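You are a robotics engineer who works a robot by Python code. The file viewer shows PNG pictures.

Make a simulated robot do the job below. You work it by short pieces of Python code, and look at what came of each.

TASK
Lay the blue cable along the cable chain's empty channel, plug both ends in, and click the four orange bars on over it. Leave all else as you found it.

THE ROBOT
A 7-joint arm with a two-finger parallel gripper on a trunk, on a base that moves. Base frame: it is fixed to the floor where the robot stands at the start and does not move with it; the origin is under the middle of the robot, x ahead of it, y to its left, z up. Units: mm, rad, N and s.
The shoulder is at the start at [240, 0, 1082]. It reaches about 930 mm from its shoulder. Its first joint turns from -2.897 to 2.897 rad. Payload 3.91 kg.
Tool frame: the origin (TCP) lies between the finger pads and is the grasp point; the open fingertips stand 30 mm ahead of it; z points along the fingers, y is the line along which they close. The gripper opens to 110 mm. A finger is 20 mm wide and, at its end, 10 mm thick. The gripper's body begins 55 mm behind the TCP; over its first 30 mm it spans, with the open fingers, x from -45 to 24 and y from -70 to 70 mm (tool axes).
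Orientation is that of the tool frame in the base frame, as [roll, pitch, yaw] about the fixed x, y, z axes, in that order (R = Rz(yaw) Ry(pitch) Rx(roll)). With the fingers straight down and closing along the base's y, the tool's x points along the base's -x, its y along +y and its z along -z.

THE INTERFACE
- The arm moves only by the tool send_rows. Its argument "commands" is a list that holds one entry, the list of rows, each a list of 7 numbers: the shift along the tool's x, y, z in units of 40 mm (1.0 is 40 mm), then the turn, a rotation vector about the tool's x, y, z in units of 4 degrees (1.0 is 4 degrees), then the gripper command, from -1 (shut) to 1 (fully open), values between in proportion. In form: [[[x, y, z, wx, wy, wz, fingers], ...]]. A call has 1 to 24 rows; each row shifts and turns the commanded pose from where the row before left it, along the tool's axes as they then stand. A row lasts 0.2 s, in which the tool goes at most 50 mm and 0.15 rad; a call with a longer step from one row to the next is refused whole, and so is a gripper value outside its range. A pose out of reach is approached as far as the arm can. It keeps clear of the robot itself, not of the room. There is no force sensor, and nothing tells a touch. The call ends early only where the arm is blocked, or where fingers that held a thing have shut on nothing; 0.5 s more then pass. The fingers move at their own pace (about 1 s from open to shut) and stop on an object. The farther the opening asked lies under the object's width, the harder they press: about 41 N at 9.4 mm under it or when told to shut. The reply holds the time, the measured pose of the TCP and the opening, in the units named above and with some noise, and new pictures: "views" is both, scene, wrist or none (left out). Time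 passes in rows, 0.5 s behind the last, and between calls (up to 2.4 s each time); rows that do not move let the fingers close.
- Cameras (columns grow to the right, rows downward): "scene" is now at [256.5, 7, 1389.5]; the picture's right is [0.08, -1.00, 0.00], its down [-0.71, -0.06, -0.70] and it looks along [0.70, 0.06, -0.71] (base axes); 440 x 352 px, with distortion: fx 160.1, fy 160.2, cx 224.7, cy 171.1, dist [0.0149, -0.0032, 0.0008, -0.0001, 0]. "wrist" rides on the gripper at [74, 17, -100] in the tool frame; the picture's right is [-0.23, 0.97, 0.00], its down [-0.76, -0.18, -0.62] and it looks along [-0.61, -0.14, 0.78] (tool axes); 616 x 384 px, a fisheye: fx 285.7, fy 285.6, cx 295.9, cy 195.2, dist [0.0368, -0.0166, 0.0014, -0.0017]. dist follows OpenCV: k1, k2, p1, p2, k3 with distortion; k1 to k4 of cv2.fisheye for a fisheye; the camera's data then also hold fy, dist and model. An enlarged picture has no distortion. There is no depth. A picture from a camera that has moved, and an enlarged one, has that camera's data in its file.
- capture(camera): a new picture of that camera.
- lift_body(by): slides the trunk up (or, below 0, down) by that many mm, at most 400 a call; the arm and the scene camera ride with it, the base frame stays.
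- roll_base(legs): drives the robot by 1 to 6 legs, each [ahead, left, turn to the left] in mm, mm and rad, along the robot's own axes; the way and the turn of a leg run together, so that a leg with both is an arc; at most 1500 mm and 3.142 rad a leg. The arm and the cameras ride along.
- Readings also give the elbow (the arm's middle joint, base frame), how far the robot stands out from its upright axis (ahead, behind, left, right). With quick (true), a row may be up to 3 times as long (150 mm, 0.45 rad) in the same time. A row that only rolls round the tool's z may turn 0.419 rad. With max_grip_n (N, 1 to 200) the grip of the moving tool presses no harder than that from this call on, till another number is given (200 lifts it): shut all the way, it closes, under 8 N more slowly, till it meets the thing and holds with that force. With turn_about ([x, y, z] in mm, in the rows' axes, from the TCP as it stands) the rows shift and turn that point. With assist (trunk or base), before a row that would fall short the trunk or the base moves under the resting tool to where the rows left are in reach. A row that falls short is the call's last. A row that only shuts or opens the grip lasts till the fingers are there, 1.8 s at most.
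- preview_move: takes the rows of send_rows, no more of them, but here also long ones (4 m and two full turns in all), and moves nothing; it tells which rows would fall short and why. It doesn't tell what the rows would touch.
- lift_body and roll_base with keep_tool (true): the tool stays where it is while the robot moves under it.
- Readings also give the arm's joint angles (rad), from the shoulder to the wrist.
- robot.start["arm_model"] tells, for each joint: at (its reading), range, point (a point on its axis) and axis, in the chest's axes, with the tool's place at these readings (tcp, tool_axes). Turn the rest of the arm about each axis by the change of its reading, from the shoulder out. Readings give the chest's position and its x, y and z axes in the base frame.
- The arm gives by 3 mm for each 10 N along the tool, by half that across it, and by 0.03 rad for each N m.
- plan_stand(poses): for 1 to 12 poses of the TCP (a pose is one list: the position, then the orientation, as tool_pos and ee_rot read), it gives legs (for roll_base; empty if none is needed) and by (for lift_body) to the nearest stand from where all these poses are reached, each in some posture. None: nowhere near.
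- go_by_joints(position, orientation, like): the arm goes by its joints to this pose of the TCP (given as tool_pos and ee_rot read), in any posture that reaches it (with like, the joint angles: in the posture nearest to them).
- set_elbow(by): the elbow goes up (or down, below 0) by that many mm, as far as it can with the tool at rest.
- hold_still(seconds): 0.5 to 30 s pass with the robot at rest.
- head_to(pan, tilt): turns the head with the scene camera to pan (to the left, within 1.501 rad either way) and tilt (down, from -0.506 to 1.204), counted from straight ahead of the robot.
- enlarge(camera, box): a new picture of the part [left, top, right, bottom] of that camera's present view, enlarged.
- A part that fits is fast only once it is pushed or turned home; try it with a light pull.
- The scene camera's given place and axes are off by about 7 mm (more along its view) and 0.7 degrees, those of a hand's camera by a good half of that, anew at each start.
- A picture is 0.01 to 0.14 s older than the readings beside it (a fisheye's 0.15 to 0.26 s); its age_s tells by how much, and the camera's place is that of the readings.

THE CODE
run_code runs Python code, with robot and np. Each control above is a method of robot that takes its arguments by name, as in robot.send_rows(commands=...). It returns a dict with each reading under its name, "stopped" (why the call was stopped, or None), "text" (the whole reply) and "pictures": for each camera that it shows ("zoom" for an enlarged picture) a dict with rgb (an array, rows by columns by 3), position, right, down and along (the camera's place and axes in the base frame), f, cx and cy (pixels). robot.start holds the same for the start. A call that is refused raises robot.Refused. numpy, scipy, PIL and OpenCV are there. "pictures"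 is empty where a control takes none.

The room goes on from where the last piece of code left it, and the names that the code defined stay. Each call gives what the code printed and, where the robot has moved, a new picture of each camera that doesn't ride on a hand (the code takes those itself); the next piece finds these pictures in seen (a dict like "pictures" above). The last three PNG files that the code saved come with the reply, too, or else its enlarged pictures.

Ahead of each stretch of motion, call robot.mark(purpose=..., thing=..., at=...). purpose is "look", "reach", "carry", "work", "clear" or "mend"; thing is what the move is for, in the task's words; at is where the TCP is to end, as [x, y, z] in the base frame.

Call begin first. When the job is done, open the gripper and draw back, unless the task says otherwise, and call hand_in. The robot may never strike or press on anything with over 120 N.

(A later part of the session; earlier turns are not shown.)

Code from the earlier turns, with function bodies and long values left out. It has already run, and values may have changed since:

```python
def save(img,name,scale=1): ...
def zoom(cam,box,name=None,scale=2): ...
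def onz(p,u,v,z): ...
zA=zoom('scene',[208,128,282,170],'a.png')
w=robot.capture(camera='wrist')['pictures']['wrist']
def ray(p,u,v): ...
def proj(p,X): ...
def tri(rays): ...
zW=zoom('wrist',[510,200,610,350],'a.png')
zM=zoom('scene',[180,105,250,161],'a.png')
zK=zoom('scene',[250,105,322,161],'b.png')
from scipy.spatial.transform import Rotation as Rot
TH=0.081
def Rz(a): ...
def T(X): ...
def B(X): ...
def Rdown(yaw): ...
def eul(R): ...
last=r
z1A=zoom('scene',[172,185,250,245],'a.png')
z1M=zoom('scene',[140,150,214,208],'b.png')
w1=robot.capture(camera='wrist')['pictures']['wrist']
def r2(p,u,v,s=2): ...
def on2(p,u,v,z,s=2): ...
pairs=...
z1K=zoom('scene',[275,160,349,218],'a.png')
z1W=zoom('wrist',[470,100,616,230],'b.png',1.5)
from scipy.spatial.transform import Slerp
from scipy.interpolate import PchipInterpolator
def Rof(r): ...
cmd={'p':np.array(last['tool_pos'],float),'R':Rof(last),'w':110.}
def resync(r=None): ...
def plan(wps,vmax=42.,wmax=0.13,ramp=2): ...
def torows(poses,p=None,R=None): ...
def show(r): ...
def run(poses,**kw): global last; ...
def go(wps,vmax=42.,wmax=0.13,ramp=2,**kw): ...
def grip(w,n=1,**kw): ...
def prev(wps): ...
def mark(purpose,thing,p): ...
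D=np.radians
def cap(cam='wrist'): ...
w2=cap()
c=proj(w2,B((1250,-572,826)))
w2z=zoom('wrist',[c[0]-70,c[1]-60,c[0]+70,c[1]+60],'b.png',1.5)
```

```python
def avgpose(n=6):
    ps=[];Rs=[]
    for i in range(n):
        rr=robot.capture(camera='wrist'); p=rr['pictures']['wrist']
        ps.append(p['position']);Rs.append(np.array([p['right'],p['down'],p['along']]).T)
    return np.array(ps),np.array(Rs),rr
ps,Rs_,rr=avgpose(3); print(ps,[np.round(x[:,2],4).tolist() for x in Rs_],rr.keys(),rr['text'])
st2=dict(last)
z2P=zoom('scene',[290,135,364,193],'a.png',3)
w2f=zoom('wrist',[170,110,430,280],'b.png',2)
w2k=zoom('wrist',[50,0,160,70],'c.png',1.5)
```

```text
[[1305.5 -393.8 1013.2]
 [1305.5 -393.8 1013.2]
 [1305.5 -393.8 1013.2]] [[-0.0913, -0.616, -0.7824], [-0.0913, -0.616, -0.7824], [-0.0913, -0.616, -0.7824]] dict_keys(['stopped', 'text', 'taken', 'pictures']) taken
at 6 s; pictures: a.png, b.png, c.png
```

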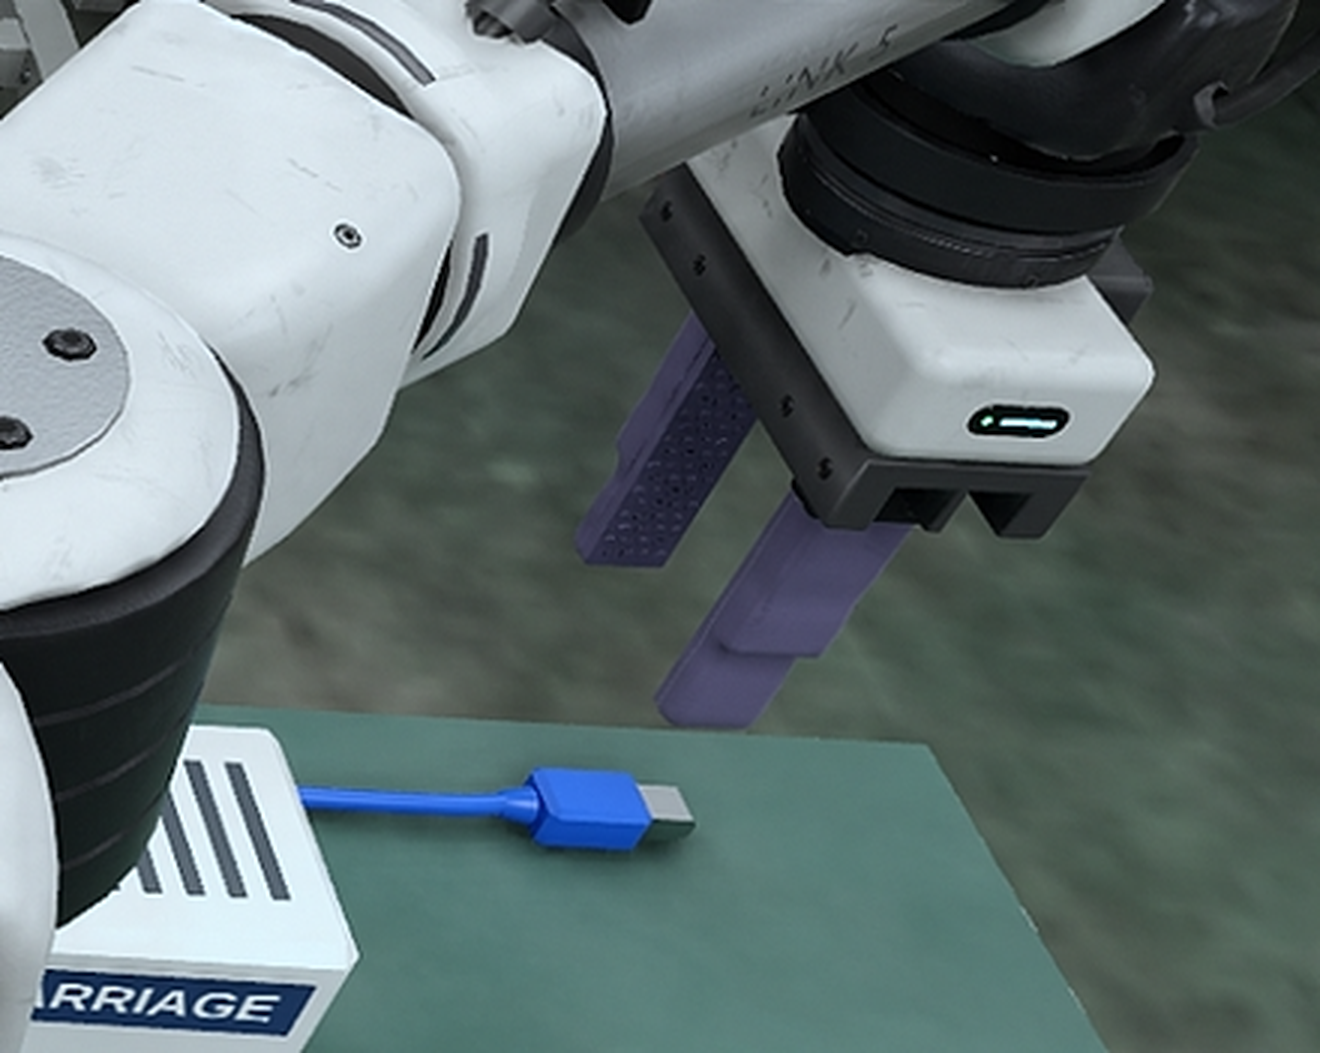

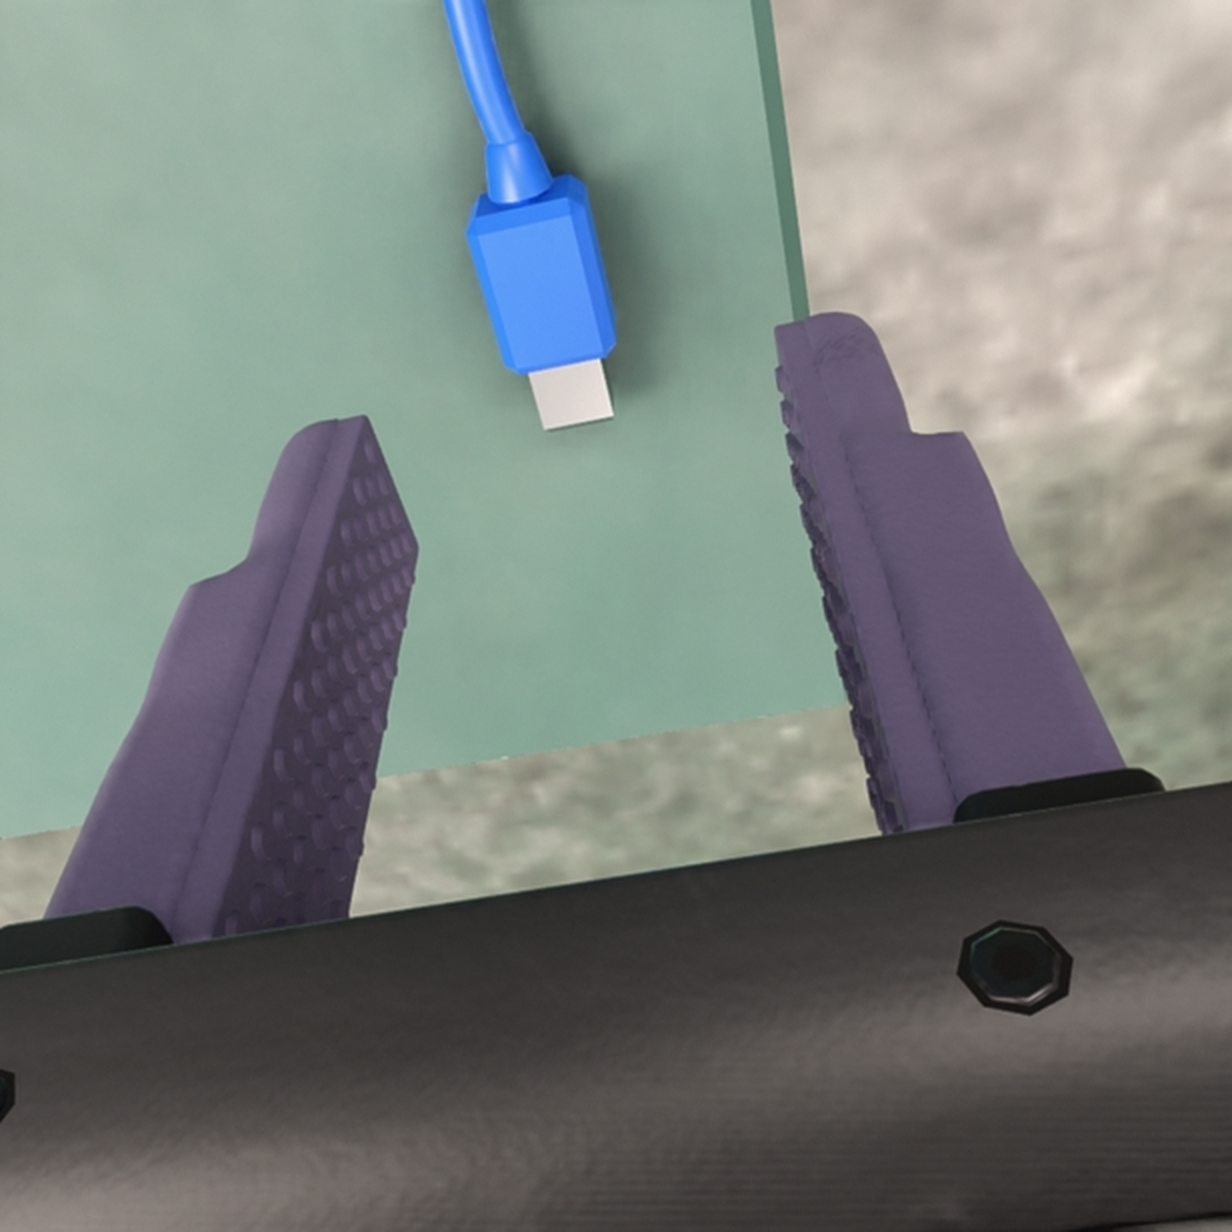

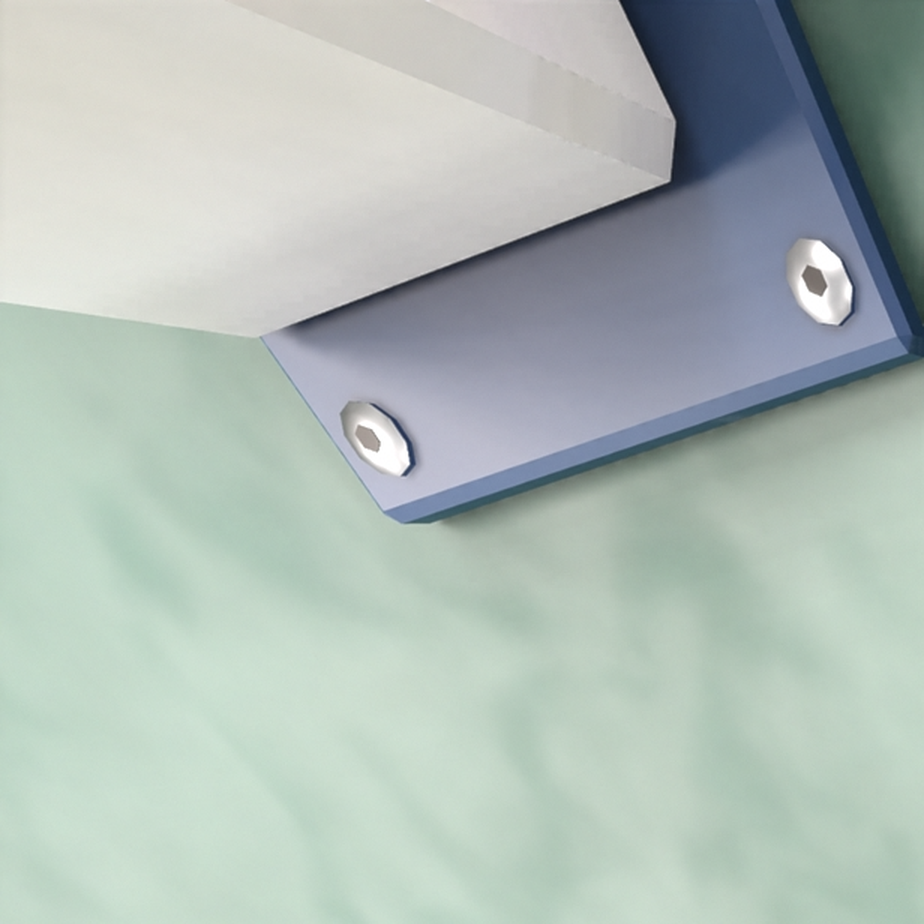

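```python
from scipy.optimize import least_squares
OBS=[]  # (cam, pic, u, v, name, sigma_px, state)
def ob(cam,p,s,lst,st=None,sig=0.7):
    for n,u,v in lst: OBS.append((cam,p,(u+.5)/s-.5,(v+.5)/s-.5,n,sig,st))
st0=robot.start
st1={'tool_pos':[865.4,-484.9,988.8],'ee_rot':[-3.141,0.001,-3.065],'width':110.}
def Rc(p): 
    U,_,Vt=np.linalg.svd(np.array([p['right'],p['down'],p['along']]).T); return U@Vt
# nominal wrist mount
Ms=[(Rof(s).T@Rc(p),Rof(s).T@(p['position']-np.array(s['tool_pos']))) for s,p in ((st0,w),(st1,w1),(st2,w2))]
RM=Rot.from_matrix(np.array([m[0] for m in Ms])).mean().as_matrix(); PM=np.mean([m[1] for m in Ms],0)
print([m[1] for m in Ms],np.round(RM,4).tolist())
def toolof(p):
    R=Rc(p)@RM.T; return p['position']-R@PM,R
for k,(a,b) in pairs.items():
    if k.startswith('cable') or k.startswith('bar') or k=='main topBL': continue
    ob('s',a[0],2,[(k,a[1],a[2])]); ob('s',b[0],2,[(k,b[1],b[2])])
ob('s',zK,2,[('car screw FR',552,382),('car socket',466,329.5)]); ob('s',z1K,2,[('car screw FR',359,470),('car socket',231,420.5)])
ob('w',w2k,1.5,[('car screw FR',368,438)],sig=1.5)
ob('w',zW,2,[('plate screw FL',690,256),('main socket',773,360.5)],sig=1.5)
ob('w',w2z,1.5,[('rp tipN',413,736),('rp tipF',508,716)],sig=1); ob('s',z2P,3,[('rp tipN',694,821),('rp tipF',676,786)]); ob('s',zK,2,[('rp tipN',738,262)])
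ob('w',w2f,2,[(('F',1,-1),367,416),(('F',-1,-1),419,547),(('F',1,1),775,327),('@s2',1015,967)],st=(w2,45.9),sig=1.2)
ob('w',w,1.5,[(('F',1,-1),283,245),(('F',-1,-1),304,285),(('F',1,1),600,178),(('F',-1,1),602,220),('@s1',723,375),('@s2',582,408),('@s3',249,446),('@s4',161,448)],st=(w,110),sig=1.)
ob('w',z1W,1.5,[(('F',1,1),237,728),(('F',-1,1),238,775)],st=(w1,110),sig=1.2)
ob('s',z2P,3,[(('F',1,1),586,563),(('F',-1,1),664,566),('@s1',667,210),('@s2',699,264),('@s3',786,405),('@s4',825,468)],st=(w2,45.9))
CAL={'s':np.zeros(6),'w':np.zeros(6)}
def fix(p,cam,c=None):
    c=CAL[cam] if c is None else c
    R=Rc(p); R2=R@Rot.from_rotvec(c[3:]).as_matrix(); q={k:v for k,v in p.items()}
    q['position']=p['position']+R@c[:3]; q['right'],q['down'],q['along']=R2.T
    return q
PTS={}
def BA(verbose=True):
    global FG
    names=sorted({o[4] for o in OBS if isinstance(o[4],str)})
    keys=sorted({tuple(np.round(o[1]['position'],1)) for o in OBS})
    x0=[]
    for n in names:
        if n in PTS: x0.append(PTS[n]); continue
        rs=[]
        for o in OBS:
            if o[4]==n:
                a,d=ray(fix(o[1],o[0]),o[2],o[3])
                if n[0]=='@':
                    tp,tR=toolof(o[6][0]); a,d=tR.T@(a-tp),tR.T@d
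                rs.append((a,d))
        x0.append(tri(rs)[0])
    nk=len(keys);off=15+6*nk
    x0=np.concatenate([CAL['s'],CAL['w'],[10,0.4,30],np.zeros(6*nk),np.ravel(x0)])
    pre=[(keys.index(tuple(np.round(o[1]['position'],1))),Rc(o[1]),toolof(o[6][0]) if o[6] else None,names.index(o[4]) if isinstance(o[4],str) else None,{k:v for k,v in o[1].items() if k!='rgb'}) for o in OBS]
    def res(x):
        out=[];Rm={'s':Rot.from_rotvec(x[3:6]).as_matrix(),'w':Rot.from_rotvec(x[9:12]).as_matrix()};tm={'s':x[:3],'w':x[6:9]}
        e=x[15:off].reshape(-1,6);Re=Rot.from_rotvec(e[:,3:]).as_matrix()
        for (cam,p,u,v,n,sig,st),(ki,R,tl,ni,q) in zip(OBS,pre):
            if ni is not None: X=x[off+3*ni:off+3*ni+3]
            else: X=np.array([n[1]*x[12],n[2]*(st[1]/2+x[13]),x[14]])
            if tl: X=tl[0]+tl[1]@X
            pos=p['position']+R@tm[cam];R2=R@Rm[cam]
            if not(tl and cam=='w'): pos=pos+e[ki,:3];R2=Re[ki]@R2
            q['position']=pos;q['right'],q['down'],q['along']=R2.T
            out+=list((proj(q,X)-[u,v])/sig)
        out+=list(x[:3]/[5,5,8])+list(x[3:6]/0.009)+list(x[6:9]/[3,3,4])+list(x[9:12]/0.005)+[(x[12]-10)/1,(x[13]-.4)/.5,(x[14]-30)/.5]
        out+=list((e/[.25,.25,.25,.0008,.0008,.0008]).ravel())
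        return np.array(out)
    s=least_squares(res,x0,loss='soft_l1',f_scale=2,x_scale='jac',max_nfev=25)
    x=s.x;CAL['s']=x[:6];CAL['w']=x[6:12];FG=x[12:15]
    sd=np.sqrt(np.diag(np.linalg.pinv(s.jac.T@s.jac,rcond=1e-14)))
    print('scene',x[:3],np.round(np.degrees(x[3:6]),2).tolist(),'wrist',x[6:9],np.round(np.degrees(x[9:12]),2).tolist(),'sd',sd[6:9],np.round(np.degrees(sd[9:12]),2).tolist(),'finger',FG,'cost',round(s.cost,1),len(OBS))
    for i,n in enumerate(names):
        PTS[n]=x[off+3*i:off+3*i+3]
        if verbose is True or (verbose and any(n.startswith(v) for v in verbose)): print(n,PTS[n] if n[0]=='@' else T(PTS[n]),sd[off+3*i:off+3*i+3])
    rr=s.fun[:2*len(OBS)].reshape(-1,2)
    for o,e in zip(OBS,rr):
        if np.abs(e).max()>2.2: print('  big',o[0],o[4],e)
BA()
def onT(p,cam,u,v,z,s): return T(onz(fix(p,cam),(u+.5)/s-.5,(v+.5)/s-.5,z))
```

```text
[array([  73.3,   18.7, -102.7]), array([  71.4,   17.9, -102.5]), array([  74.7,   17.3, -100.9])] [[-0.2265, -0.7626, -0.6059], [0.974, -0.1776, -0.1405], [-0.0005, -0.622, 0.783]]
scene [ 0.5 -1.  -3.6] [-0.21, 0.03, 0.28] wrist [ 0.1 -2.1  5.6] [0.21, -0.02, 0.14] sd [0.5 0.6 1. ] [0.19, 0.17, 0.14] finger [ 9.4  0.8 29.9] cost 12.8 56
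@s1 [ 22.4  46.5 -63. ] [1.5 1.4 1.3]
@s2 [ 23.1  25.2 -63.6] [1.  0.5 1. ]
@s3 [ 23.3 -25.3 -63.5] [0.5 0.5 0.9]
@s4 [ 23.3 -46.2 -63.6] [0.5 0.6 0.9]
car screw FR [1122.5 -459.   825.8] [0.8 0.6 1.1]
car socket [1113.  -402.   862.5] [2.4 1.2 2.2]
main screw BR [1191.6   81.4  829.5] [2.8 1.5 2.9]
main screw FL [1122.   195.2  830.3] [2.6 1.7 3. ]
main screw FR [1121.6   81.1  830.3] [2.5 1.5 2.7]
main socket [1113.2  137.7  866.7] [2.4 1.5 2.6]
pegB1 [1005.4   -2.6  856.5] [2.1 1.3 2.4]
pegB2 [1005.7  -21.4  856.4] [2.1 1.3 2.3]
pegF1 [962.5  -2.5 855.5] [2.1 1.3 2.3]
pegF2 [962.6 -21.4 855.4] [2.1 1.3 2.3]
pegF3 [962.6 -82.4 854.9] [2.  1.2 2.2]
pegF4 [ 962.7 -101.3  854.7] [2.  1.2 2.1]
plate screw FL [947.5  40.6 828.5] [2.1 1.4 2.3]
rp tipF [1249.3 -598.1  827.2] [0.4 0.6 1.1]
rp tipN [1237.6 -598.3  827.1] [0.4 0.6 1. ]
wallFLtop [962.4  27.4 851.4] [2.1 1.4 2.4]
  big w ('F', -1, 1) [0.4 4.2]
at 6 s; pictures: none, as the robot has not moved
```

```python
print(robot.start['pictures']['wrist']['position'],w['position'],zW['position'],w1['position'],z1W['position'])
print(st2['tool_pos'],st2['ee_rot'],st2['chest position'],st2['chest axes'],z1A['position'],z2P['position'])
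for s,p in ((st0,w),(st1,w1),(st2,w2)):
    print(np.round(np.degrees(Rot.from_matrix(Rof(s).T@Rc(p)@RM.T).as_rotvec()),3).tolist())
for i in range(3):
    r=robot.hold_still(seconds=0.5); p=cap(); last=r
    print(r['clock'],r['tool_pos'],r['ee_rot'],r['width'],p['position'],np.round(p['along'],4).tolist(),Rof(r).T@(p['position']-r['tool_pos']),r['chest position'],cap('scene')['position'])
```

```text
[ 299.8 -376.6 1091.5] [ 299.8 -376.6 1091.5] [ 299.8 -376.6 1091.5] [ 792.7 -472.5 1091.2] [ 792.7 -472.5 1091.2]
[1294.3, -469.8, 912.4] [-3.138, 0.001, 1.656] [604.5, -108.8, 1082.6] [[0.997, 0.0771, 0.0001], [-0.0771, 0.997, -0.0001], [-0.0001, 0.0001, 1.0]] [ 719.1  -93.1 1389.7] [ 720.1  -93.3 1390.6]
[0.075, -0.028, -0.069]
[-0.025, -0.012, -0.002]
[-0.051, 0.041, 0.072]
6.9 [1294.3, -470.0, 912.5] [3.141, 0.002, 1.656] 45.9 [1305.5 -393.9 1013.1] [-0.0888, -0.6162, -0.7826] [  74.7   17.7 -100.7] [604.6, -108.9, 1082.6] [ 720.2  -93.4 1390.5]
7.4 [1294.2, -470.1, 912.6] [3.141, 0.002, 1.656] 45.9 [1305.4 -394.  1013.2] [-0.0888, -0.6163, -0.7825] [  74.7   17.7 -100.7] [604.6, -108.9, 1082.6] [ 720.2  -93.4 1390.5]
7.9 [1294.2, -470.1, 912.6] [3.141, 0.002, 1.656] 45.9 [1305.4 -394.  1013.2] [-0.0888, -0.6163, -0.7825] [  74.7   17.7 -100.7] [604.6, -108.9, 1082.6] [ 720.2  -93.4 1390.5]
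at 8 s; pictures: scene
```

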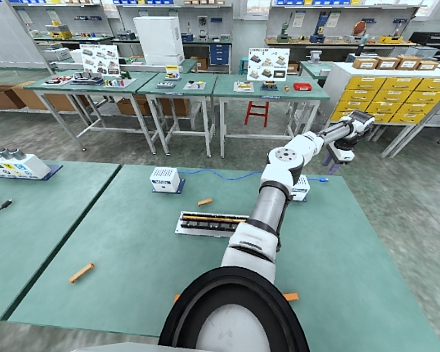

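```python
import inspect
PSIG=np.array([.8,.8,.8,.0015,.0015,.0015])
def keyof(p): return tuple(np.round(p['position'],1))
EK={}
def BA(verbose=True):
    global FG
    names=sorted({o[4] for o in OBS if isinstance(o[4],str)})
    keys=sorted({keyof(o[1]) for o in OBS}|{keyof(o[6][0]) for o in OBS if o[6]})
    x0=[]
    for n in names:
        if n in PTS: x0.append(PTS[n]); continue
        rs=[]
        for o in OBS:
            if o[4]==n:
                a,d=ray(fix(o[1],o[0]),o[2],o[3])
                if n[0]=='@':
                    tp,tR=toolof(o[6][0]); a,d=tR.T@(a-tp),tR.T@d
                rs.append((a,d))
        x0.append(tri(rs)[0])
    nk=len(keys);off=15+6*nk
    x0=np.concatenate([CAL['s'],CAL['w'],[10,0.4,30],np.ravel([EK.get(k,np.zeros(6)) for k in keys]),np.ravel(x0)])
    pre=[(keys.index(keyof(o[1])),Rc(o[1]),(keys.index(keyof(o[6][0])),o[6][0]['position'],toolof(o[6][0])[1]) if o[6] else None,names.index(o[4]) if isinstance(o[4],str) else None,{k:v for k,v in o[1].items() if k!='rgb'}) for o in OBS]
    def res(x):
        out=[];Rm={'s':Rot.from_rotvec(x[3:6]).as_matrix(),'w':Rot.from_rotvec(x[9:12]).as_matrix()};tm={'s':x[:3],'w':x[6:9]}
        e=x[15:off].reshape(-1,6);Re=Rot.from_rotvec(e[:,3:]).as_matrix()
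        for (cam,p,u,v,n,sig,st),(ki,R,tl,ni,q) in zip(OBS,pre):
            if ni is not None: X=x[off+3*ni:off+3*ni+3]
            else: X=np.array([n[1]*x[12],n[2]*(st[1]/2+x[13]),x[14]])
            if tl: X=tl[1]+e[tl[0],:3]+Re[tl[0]]@tl[2]@(X-PM)
            q['position']=p['position']+R@tm[cam]+e[ki,:3];q['right'],q['down'],q['along']=(Re[ki]@R@Rm[cam]).T
            out+=list((proj(q,X)-[u,v])/sig)
        out+=list(x[:3]/[5,5,8])+list(x[3:6]/0.009)+list(x[6:9]/[3,3,4])+list(x[9:12]/0.005)+[(x[12]-10)/1,(x[13]-.4)/.5,(x[14]-30)/.5]
        out+=list((e/PSIG).ravel())
        P=lambda n:x[off+3*names.index(n):off+3*names.index(n)+3]
        for g in SAMEZ:
            g=[n for n in g if n in names]
            out+=[(P(n)[2]-P(g[0])[2])/0.15 for n in g[1:]]
        out+=list((P('@s1')-P('@s4')*[1,-1,1])/.1)+list((P('@s2')-P('@s3')*[1,-1,1])/.1)
        return np.array(out)
    s=least_squares(res,x0,loss='soft_l1',f_scale=2,x_scale='jac',max_nfev=15)
    x=s.x;CAL['s']=x[:6];CAL['w']=x[6:12];FG=x[12:15]
    for k,e in zip(keys,x[15:off].reshape(-1,6)): EK[k]=e
    sd=np.sqrt(np.diag(np.linalg.pinv(s.jac.T@s.jac,rcond=1e-14)))
    print('scene',x[:3],np.round(np.degrees(x[3:6]),2).tolist(),'wrist',x[6:9],np.round(np.degrees(x[9:12]),2).tolist(),'sd',sd[6:9],np.round(np.degrees(sd[9:12]),2).tolist(),'finger',FG,'cost',round(s.cost,1),len(OBS))
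    for i,n in enumerate(names):
        PTS[n]=x[off+3*i:off+3*i+3]
        if verbose is True or (verbose and any(n.startswith(v) for v in verbose)): print(n,PTS[n] if n[0]=='@' else T(PTS[n]),sd[off+3*i:off+3*i+3])
    rr=s.fun[:2*len(OBS)].reshape(-1,2)
    for o,e in zip(OBS,rr):
        if np.abs(e).max()>2.2: print('  big',o[0],o[4],e)
SAMEZ=[['car screw FR','main screw BR','main screw FL','main screw FR'],['car socket','main socket'],['pegF1','pegF2','pegF3','pegF4']]
def fix(p,cam):
    c=CAL[cam];e=EK.get(keyof(p),np.zeros(6))
    R=Rc(p); R2=Rot.from_rotvec(e[3:]).as_matrix()@R@Rot.from_rotvec(c[3:]).as_matrix(); q=dict(p)
    q['position']=p['position']+R@c[:3]+e[:3]; q['right'],q['down'],q['along']=R2.T
    return q
def toolfix(p):
    e=EK.get(keyof(p),np.zeros(6)); R=Rot.from_rotvec(e[3:]).as_matrix()@toolof(p)[1]
    return p['position']+e[:3]-R@PM,R
def onplane(p,cam,u,v,s,ax,val):
    o,d=r2(fix(p,cam),u,v,s);o,d=T(o),T(d);return o+d*(val-o[ax])/d[ax]
BA()
print('tool',T(toolfix(w2)[0]),T(toolof(w2)[0]),T(last['tool_pos']))
tz=T(PTS['rp tipN'])[2]; uc=T(PTS['rp tipN']+PTS['rp tipF'])[0]/2
for n,u,v in [('rearN',320,466),('rearF',448,439),('frontF',491,622),('frontN',372,650),('sideN',304,463),('sideF',472,428),('sideN2',357,650),('sideF2',512,618)]: print(n,onT(w2z,'w',u,v,tz+(3.5 if n[0]!='s' else 1.5),1.5))
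for u,v in [(565,848),(637,851),(560,812),(645,815)]: print(onplane(z2P,'s',u,v,3,0,uc-9))
print(onplane(z2P,'s',686,838,3,0,uc-6))
```

```text
scene [-0.1  0.1 -1.3] [-0.19, 0.14, 0.14] wrist [ 0.3 -2.2  6.2] [0.21, -0.12, 0.13] sd [0.3 0.5 0.9] [0.15, 0.11, 0.11] finger [ 9.3  0.6 29.9] cost 14.2 56
@s1 [ 23.2  45.9 -63.2] [0.5 0.4 0.8]
@s2 [ 23.2  25.2 -63.3] [0.6 0.3 0.8]
@s3 [ 23.2 -25.1 -63.3] [0.6 0.3 0.8]
@s4 [ 23.2 -45.9 -63.2] [0.5 0.4 0.8]
car screw FR [1122.7 -459.1  825.9] [1.2 1.  1.3]
car socket [1112.9 -401.8  862.7] [1.9 1.2 1.6]
main screw BR [1193.8   81.1  825.9] [2.6 1.8 1.3]
main screw FL [1124.4  195.3  825.9] [2.8 2.1 1.3]
main screw FR [1124.3   81.   825.9] [2.5 1.8 1.3]
main socket [1115.5  137.7  862.7] [2.9 2.  1.6]
pegB1 [1007.    -3.1  853.5] [2.4 1.7 1.9]
pegB2 [1007.2  -22.   853.5] [2.4 1.6 1.9]
pegF1 [964.1  -3.1 852.5] [2.3 1.7 1.5]
pegF2 [964.1 -21.9 852.5] [2.2 1.6 1.5]
pegF3 [963.9 -83.1 852.5] [2.1 1.5 1.5]
pegF4 [ 964.  -102.   852.5] [2.1 1.5 1.5]
plate screw FL [949.   40.  825.4] [2.4 1.8 1.8]
rp tipF [1249.3 -597.9  827.8] [0.9 1.  1.3]
rp tipN [1237.6 -598.1  827.6] [0.9 1.  1.3]
wallFLtop [963.9  26.8 848.3] [2.4 1.7 1.9]
  big w ('F', -1, 1) [0.7 4.1]
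tool [1251.4 -571.3  911.5] [1251.3 -571.4  911.2] [1251.9 -573.3  912.6]
rearN [1236.8 -562.5  831.1]
rearF [1250.6 -562.7  831.1]
frontF [1250.4 -584.   831.1]
frontN [1236.5 -584.3  831.1]
sideN [1234.8 -562.5  829.1]
sideF [1253.2 -562.9  829.1]
sideN2 [1234.4 -584.9  829.1]
sideF2 [1252.6 -585.   829.1]
[1234.4 -569.   817.8]
[1234.4 -587.1  818.1]
[1234.4 -562.1  831.4]
[1234.4 -583.1  832. ]
[1237.4 -599.4  820.9]
at 8 s; pictures: none, as the robot has not moved
```

```python
ZT=817.
cmd['p']=B((1251.6,-572.2,912.))
go([((1244,-572,880),None,40),((1243.6,-572,850),None,40)],vmax=25)
def look(name=None):
    p=cap()
    if name: save(p['rgb'],name,1.5)
    print('cam-tool',T(toolof(p)[0]),'read',T(last['tool_pos']),'cmd',T(cmd['p']))
    return p
w3=look(); w3z=zoom('wrist',[200,100,400,250],'a.png',1.5)
z3P=zoom('scene',[290,145,364,203],'b.png',2)
```

```text
t 9.1 pos [1241.9 -572.1  851.9] err [-1.7 -0.1  1.9] angerr [-0.11, -0.03, 0.24] w 41.9 stopped None q [0.232, 1.501, 1.506, 0.824, -1.475, -1.571, 0.51] elbow [1033.7 -275.1 1059.7]
cam-tool [1243.4 -572.1  851.1] read [1241.9 -572.1  851.9] cmd [1243.6 -572.   850. ]
at 9 s; pictures: scene, a.png, b.png
```

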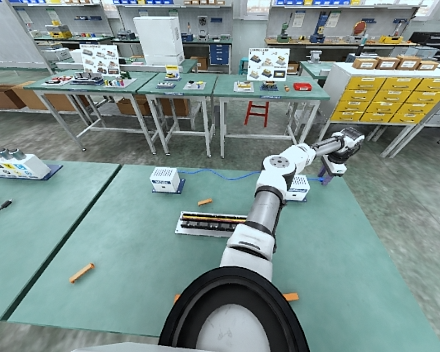

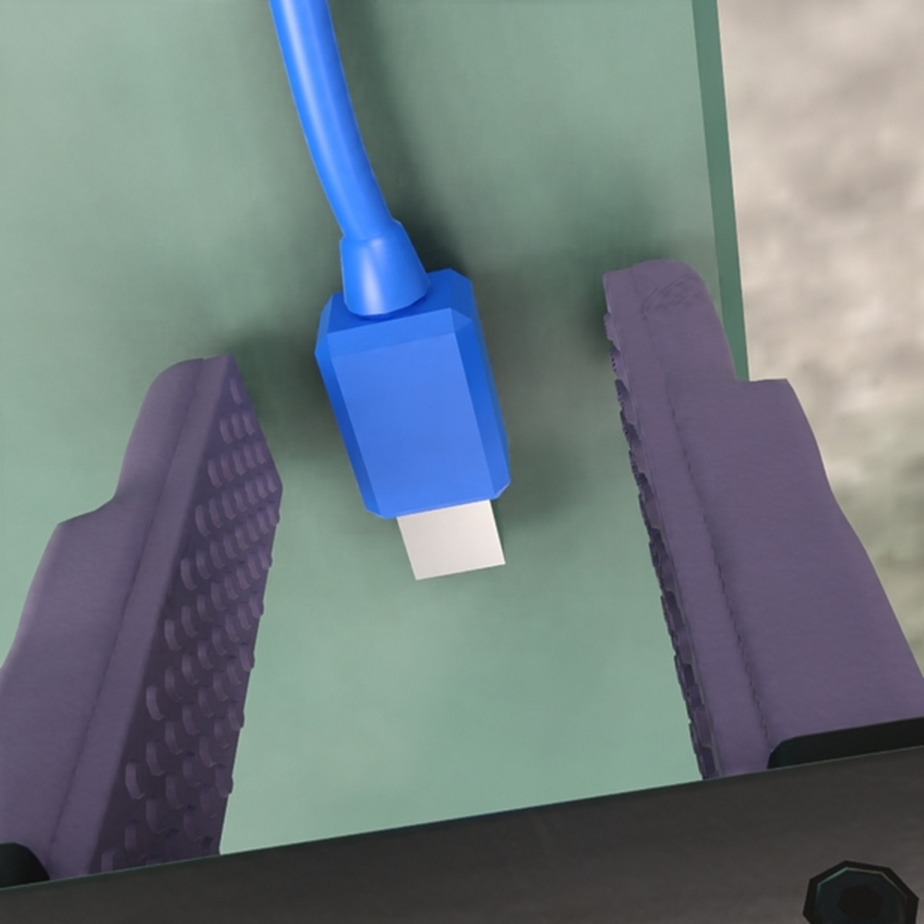

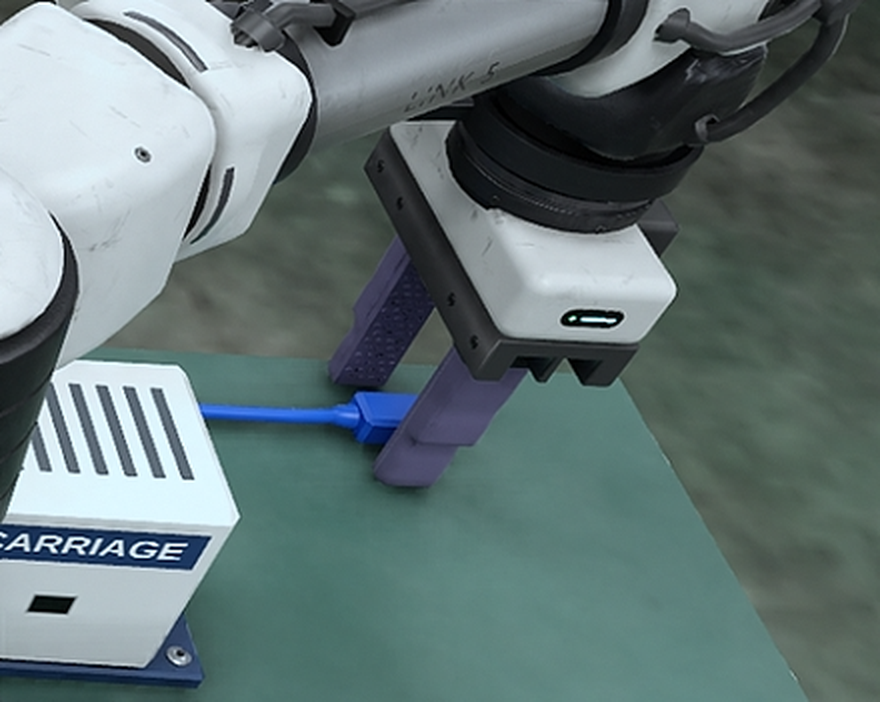

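```python
grip(0)
w4=look(); w4z=zoom('wrist',[200,100,400,250],'a.png',1.5); wid4=last['width']
mark('carry','blue cable (right plug)',(975,-540,851))
go([((1243,-568,910),None,None),((1235,-470,1130),None,None)],vmax=35)
w5=look('b.png')
z5=zoom('scene',[130,90,350,260],'c.png',2.5)
```

```text
t 10.1 pos [1243.5 -572.9  851.2] err [-0.1 -0.9  1.2] angerr [-0.11, -0.03, 0.24] w 16.8 stopped None q [0.234, 1.501, 1.504, 0.819, -1.475, -1.571, 0.513] elbow [1033.7 -275.1 1059.7]
cam-tool [1241.7 -571.8  851. ] read [1243.5 -572.9  851.2] cmd [1243.6 -572.   850. ]
t 12.7 pos [1235.6 -470.8 1133.4] err [ 0.6 -0.8  3.4] angerr [-0.11, -0.03, 0.24] w 16.8 stopped None q [0.038, 1.88, 1.314, 0.916, -1.672, -1.957, 0.548] elbow [1032.6 -208.5 1200.6]
cam-tool [1235.5 -470.8 1133.5] read [1235.6 -470.8 1133.4] cmd [1235. -470. 1130.]
at 13 s; pictures: scene, a.png, b.png, c.png
```

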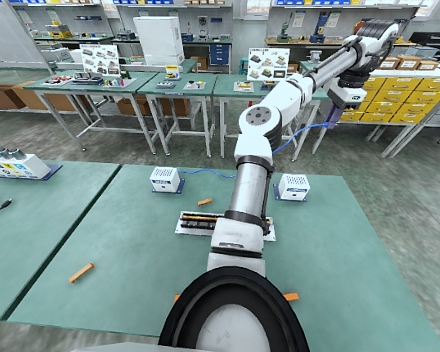

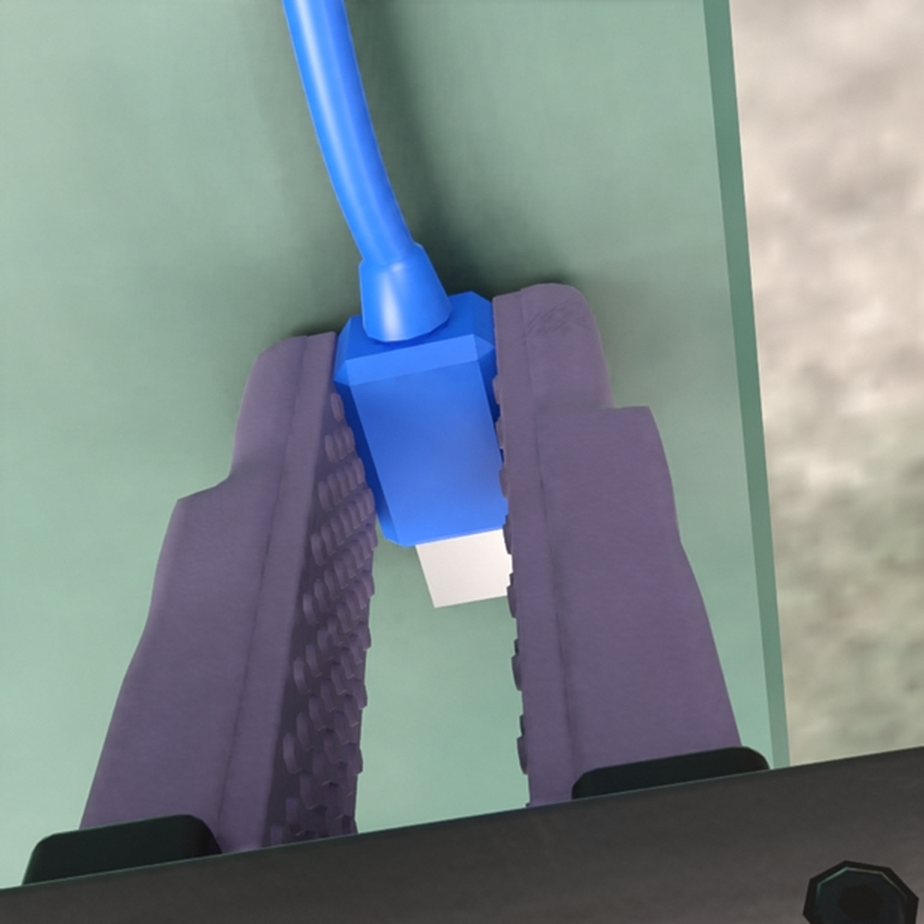

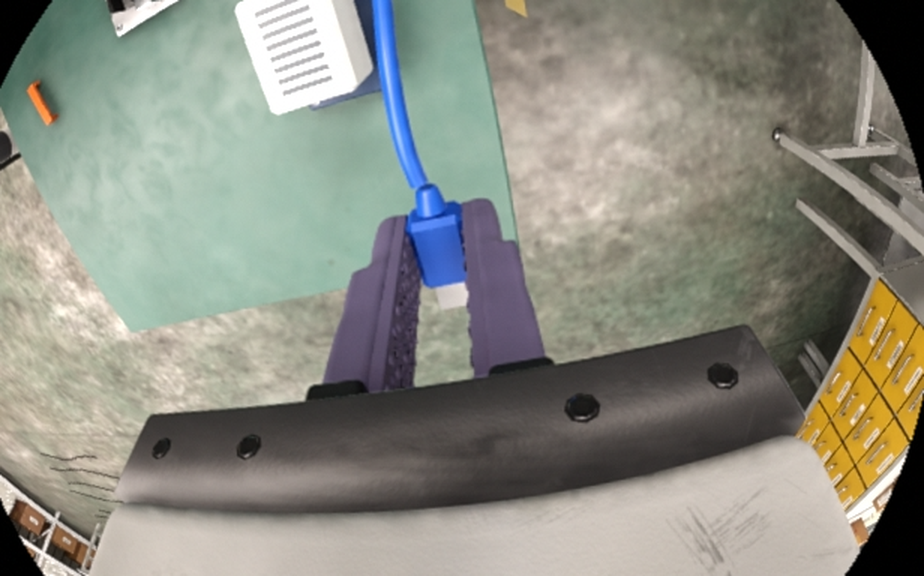

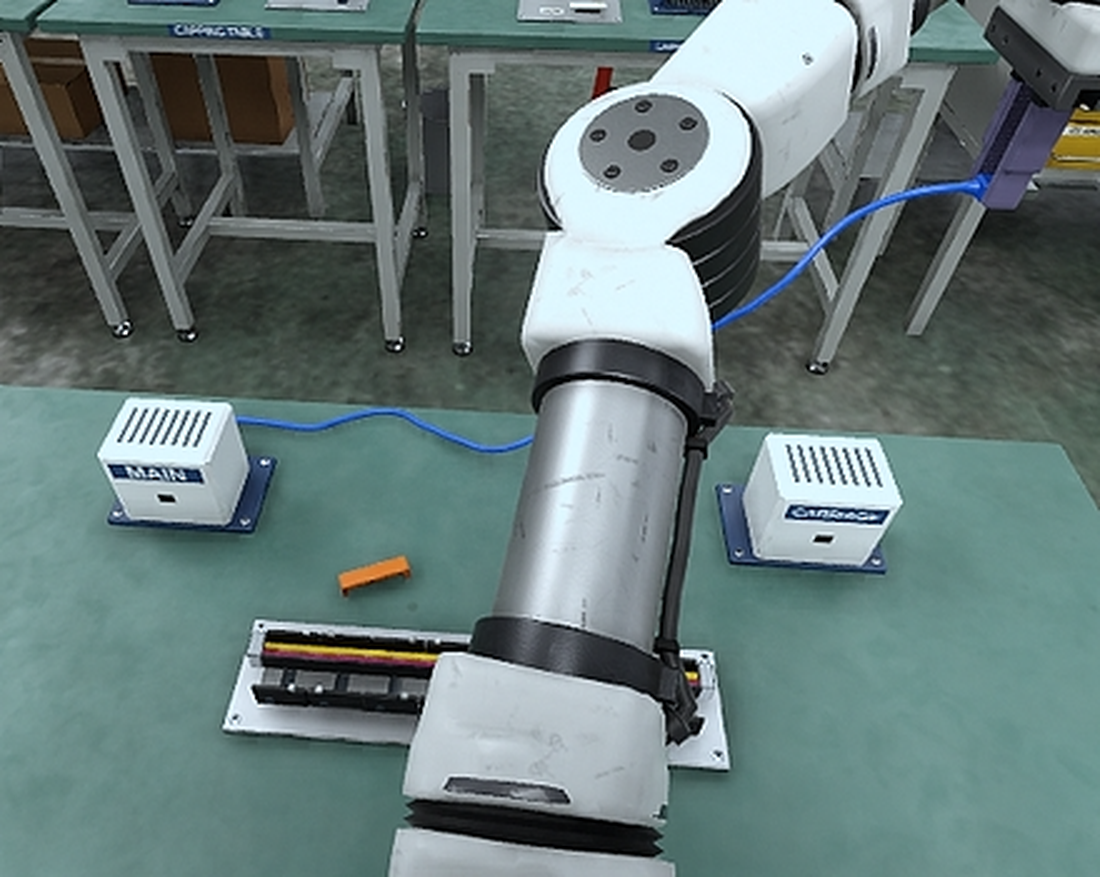

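```python
z5K=zoom('scene',[255,160,329,218]); z5R=zoom('scene',[230,195,304,253]); w5z=zoom('wrist',[60,0,270,100])
cmd['p']=B((1235.3,-470.4,1132))
go([((1060,-465,1110),None,None),((978,-505,990),None,None),((974,-540,880),None,None),((974,-542,852),None,None)],vmax=35)
w6=look('b.png')
z6=zoom('scene',[130,130,380,300],'c.png',2.5)
```

```text
t 16.2 pos [ 975.6 -540.9  851.5] err [ 1.6  1.1 -0.5] angerr [-0.11, -0.03, 0.24] w 16.8 stopped None q [-0.017, 1.566, 1.632, 1.902, -1.546, -1.515, -0.323] elbow [1053.3 -189.4 1079.2]
cam-tool [ 974.  -539.9  850.8] read [ 975.6 -540.9  851.5] cmd [ 974. -542.  852.]
at 16 s; pictures: scene, b.png, c.png
```

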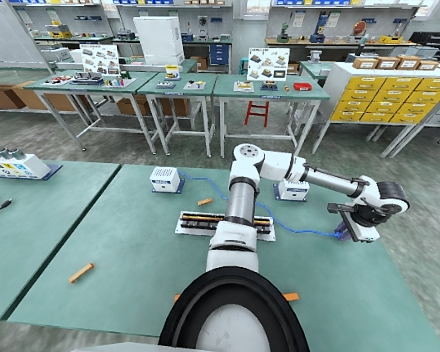

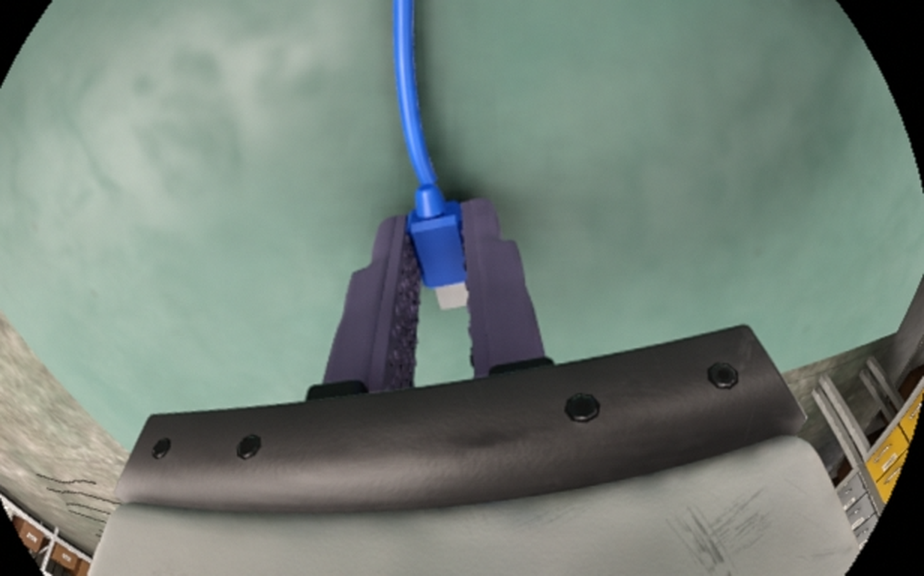

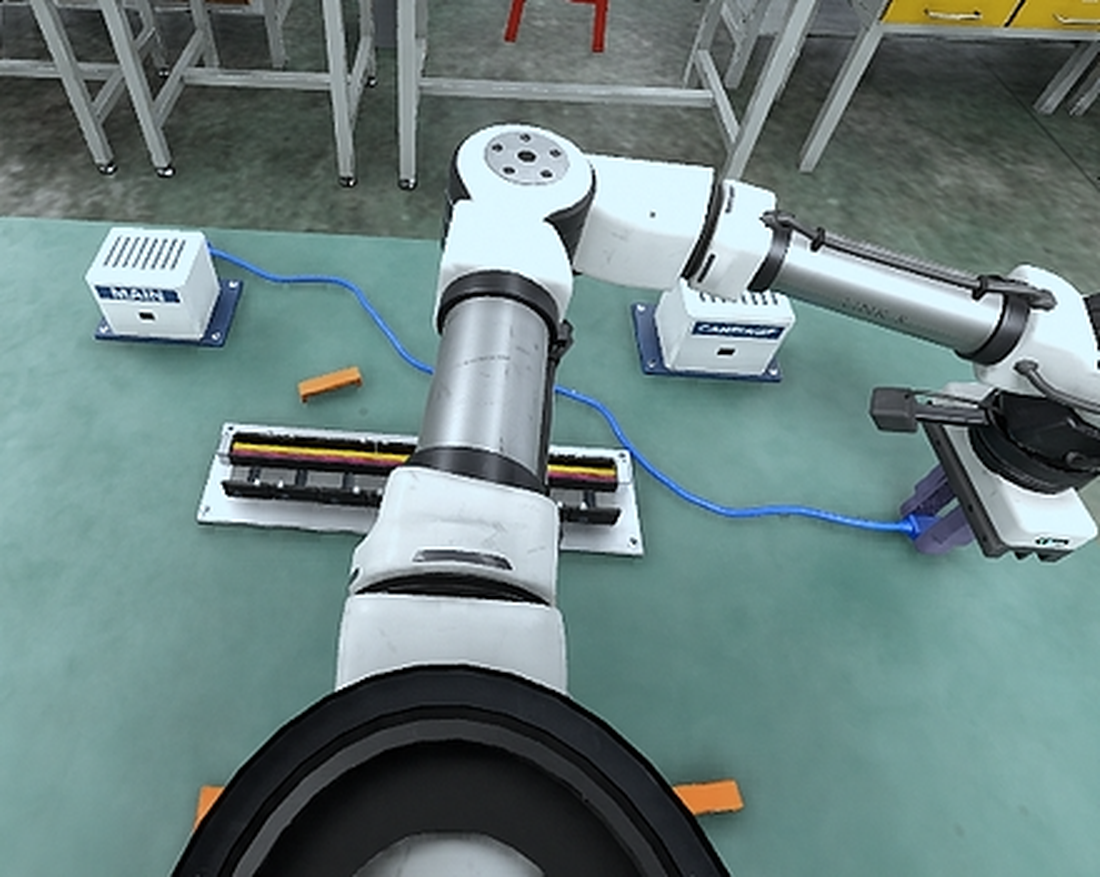

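```python
z6R=zoom('scene',[240,195,314,253]); z6M=zoom('scene',[140,150,214,208])
for u,v in [(212,250),(240,262),(275,277),(340,282)]: print(onT(z6,'s',u,v,821,2.5))
mark('clear','blue cable (right plug)',(974,-540,900))
grip(40)
mark('reach','blue cable (left plug)',(1255,160,850))
go([((974,-540,900),None,None),((1040,-400,1000),Rdown(D(-60)),45),((1225,60,1000),Rdown(D(55)),45),((1262,150,945),Rdown(D(75)),45)],vmax=45,wmax=0.145)
w7=look('b.png')
z7=zoom('scene',[130,130,380,300],'c.png',2.5)
```

```text
[1245.1  119.8  821. ]
[1229.3   83.9  821. ]
[1210.2   40.7  821. ]
[1208.2  -30.3  821. ]
t 16.9 pos [ 975.6 -540.9  851.9] err [ 1.6  1.1 -0.1] angerr [-0.11, -0.03, 0.24] w 39.7 stopped None q [-0.017, 1.567, 1.632, 1.902, -1.546, -1.515, -0.323] elbow [1053.3 -189.4 1079.2]
t 22.3 pos [1244.6  115.2  973.4] err [-3.8 -2.   2.8] angerr [0.07, 0.32, 0.14] w 45.5 stopped None q [-1.1, 1.721, 1.513, 1.255, -1.695, -1.677, -1.356] elbow [ 885.7  142.6 1135.6]
t 23.8 pos [1259.   147.4  949.4] err [-3.  -2.6  4.4] angerr [0.01, 0.03, -0.08] w 45.5 stopped None q [-1.061, 1.679, 1.536, 1.117, -1.653, -1.651, -1.37] elbow [ 901.4  135.3 1122.7]
cam-tool [1261.   146.6  947.7] read [1259.   147.4  949.4] cmd [1262.  150.  945.]
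at 24 s; pictures: scene, b.png, c.png
```

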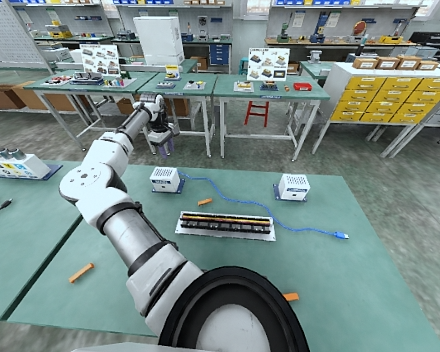

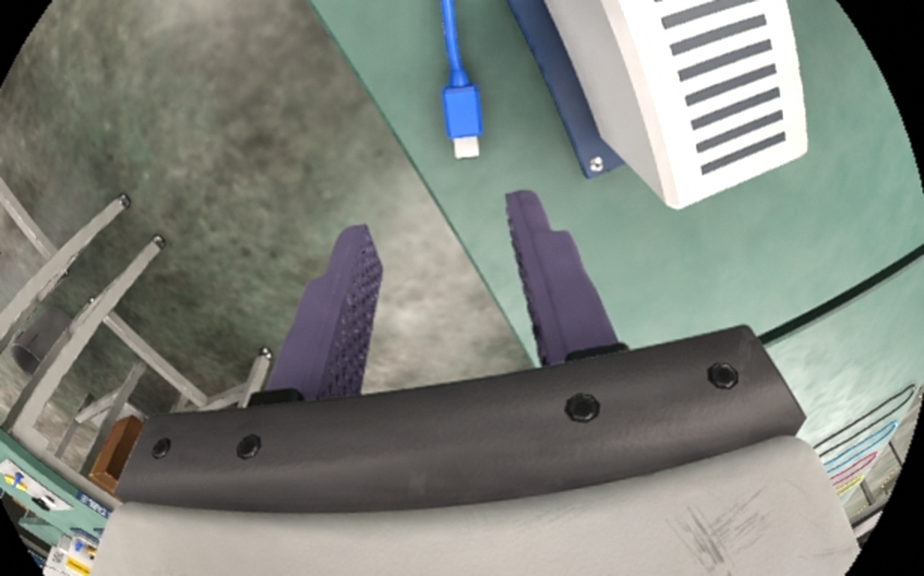

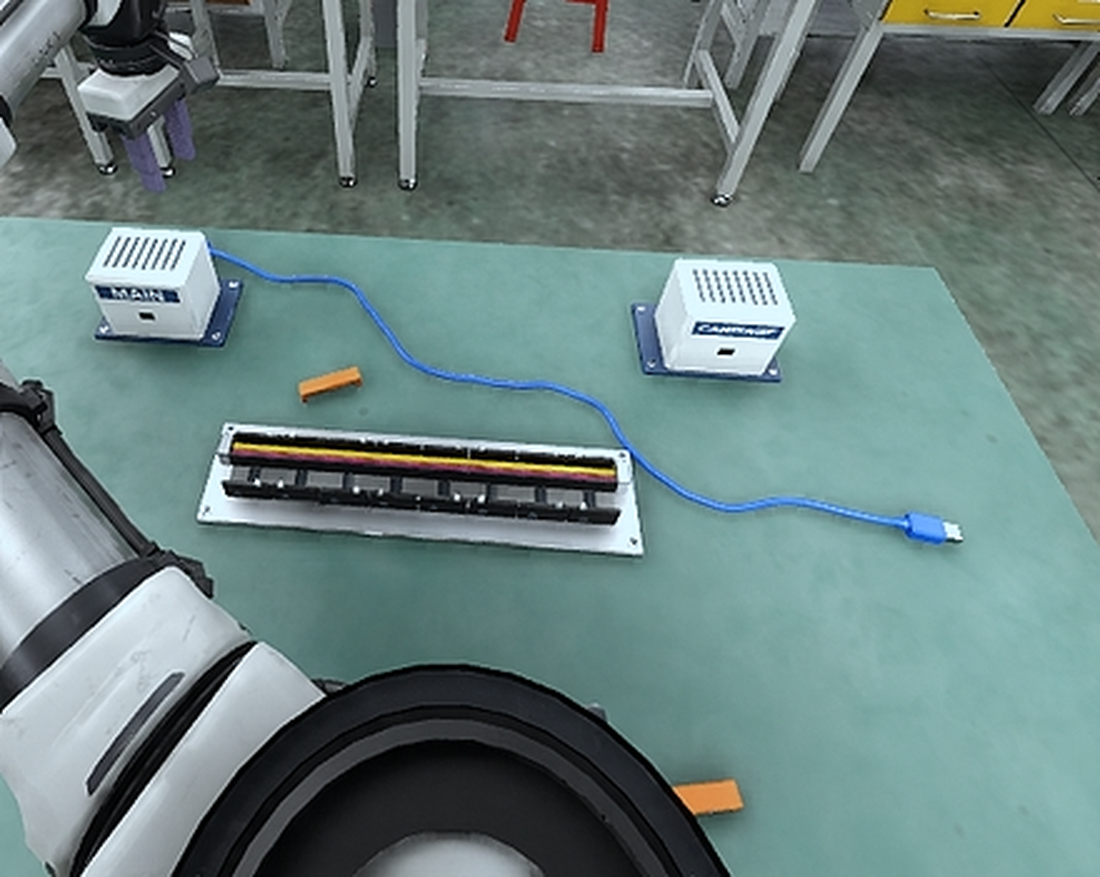

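```python
w7z=zoom('wrist',[270,20,420,140],'a.png',1.5)
z7L=zoom('scene',[168,192,242,250],'b.png',3); z7R=zoom('scene',[215,195,289,253],'c.png',3)
z7G=zoom('scene',[125,110,199,168]); z7K=zoom('scene',[255,160,329,218]); z7M=zoom('scene',[140,150,214,208])
```

```text
at 24 s; pictures: a.png, b.png, c.png
```

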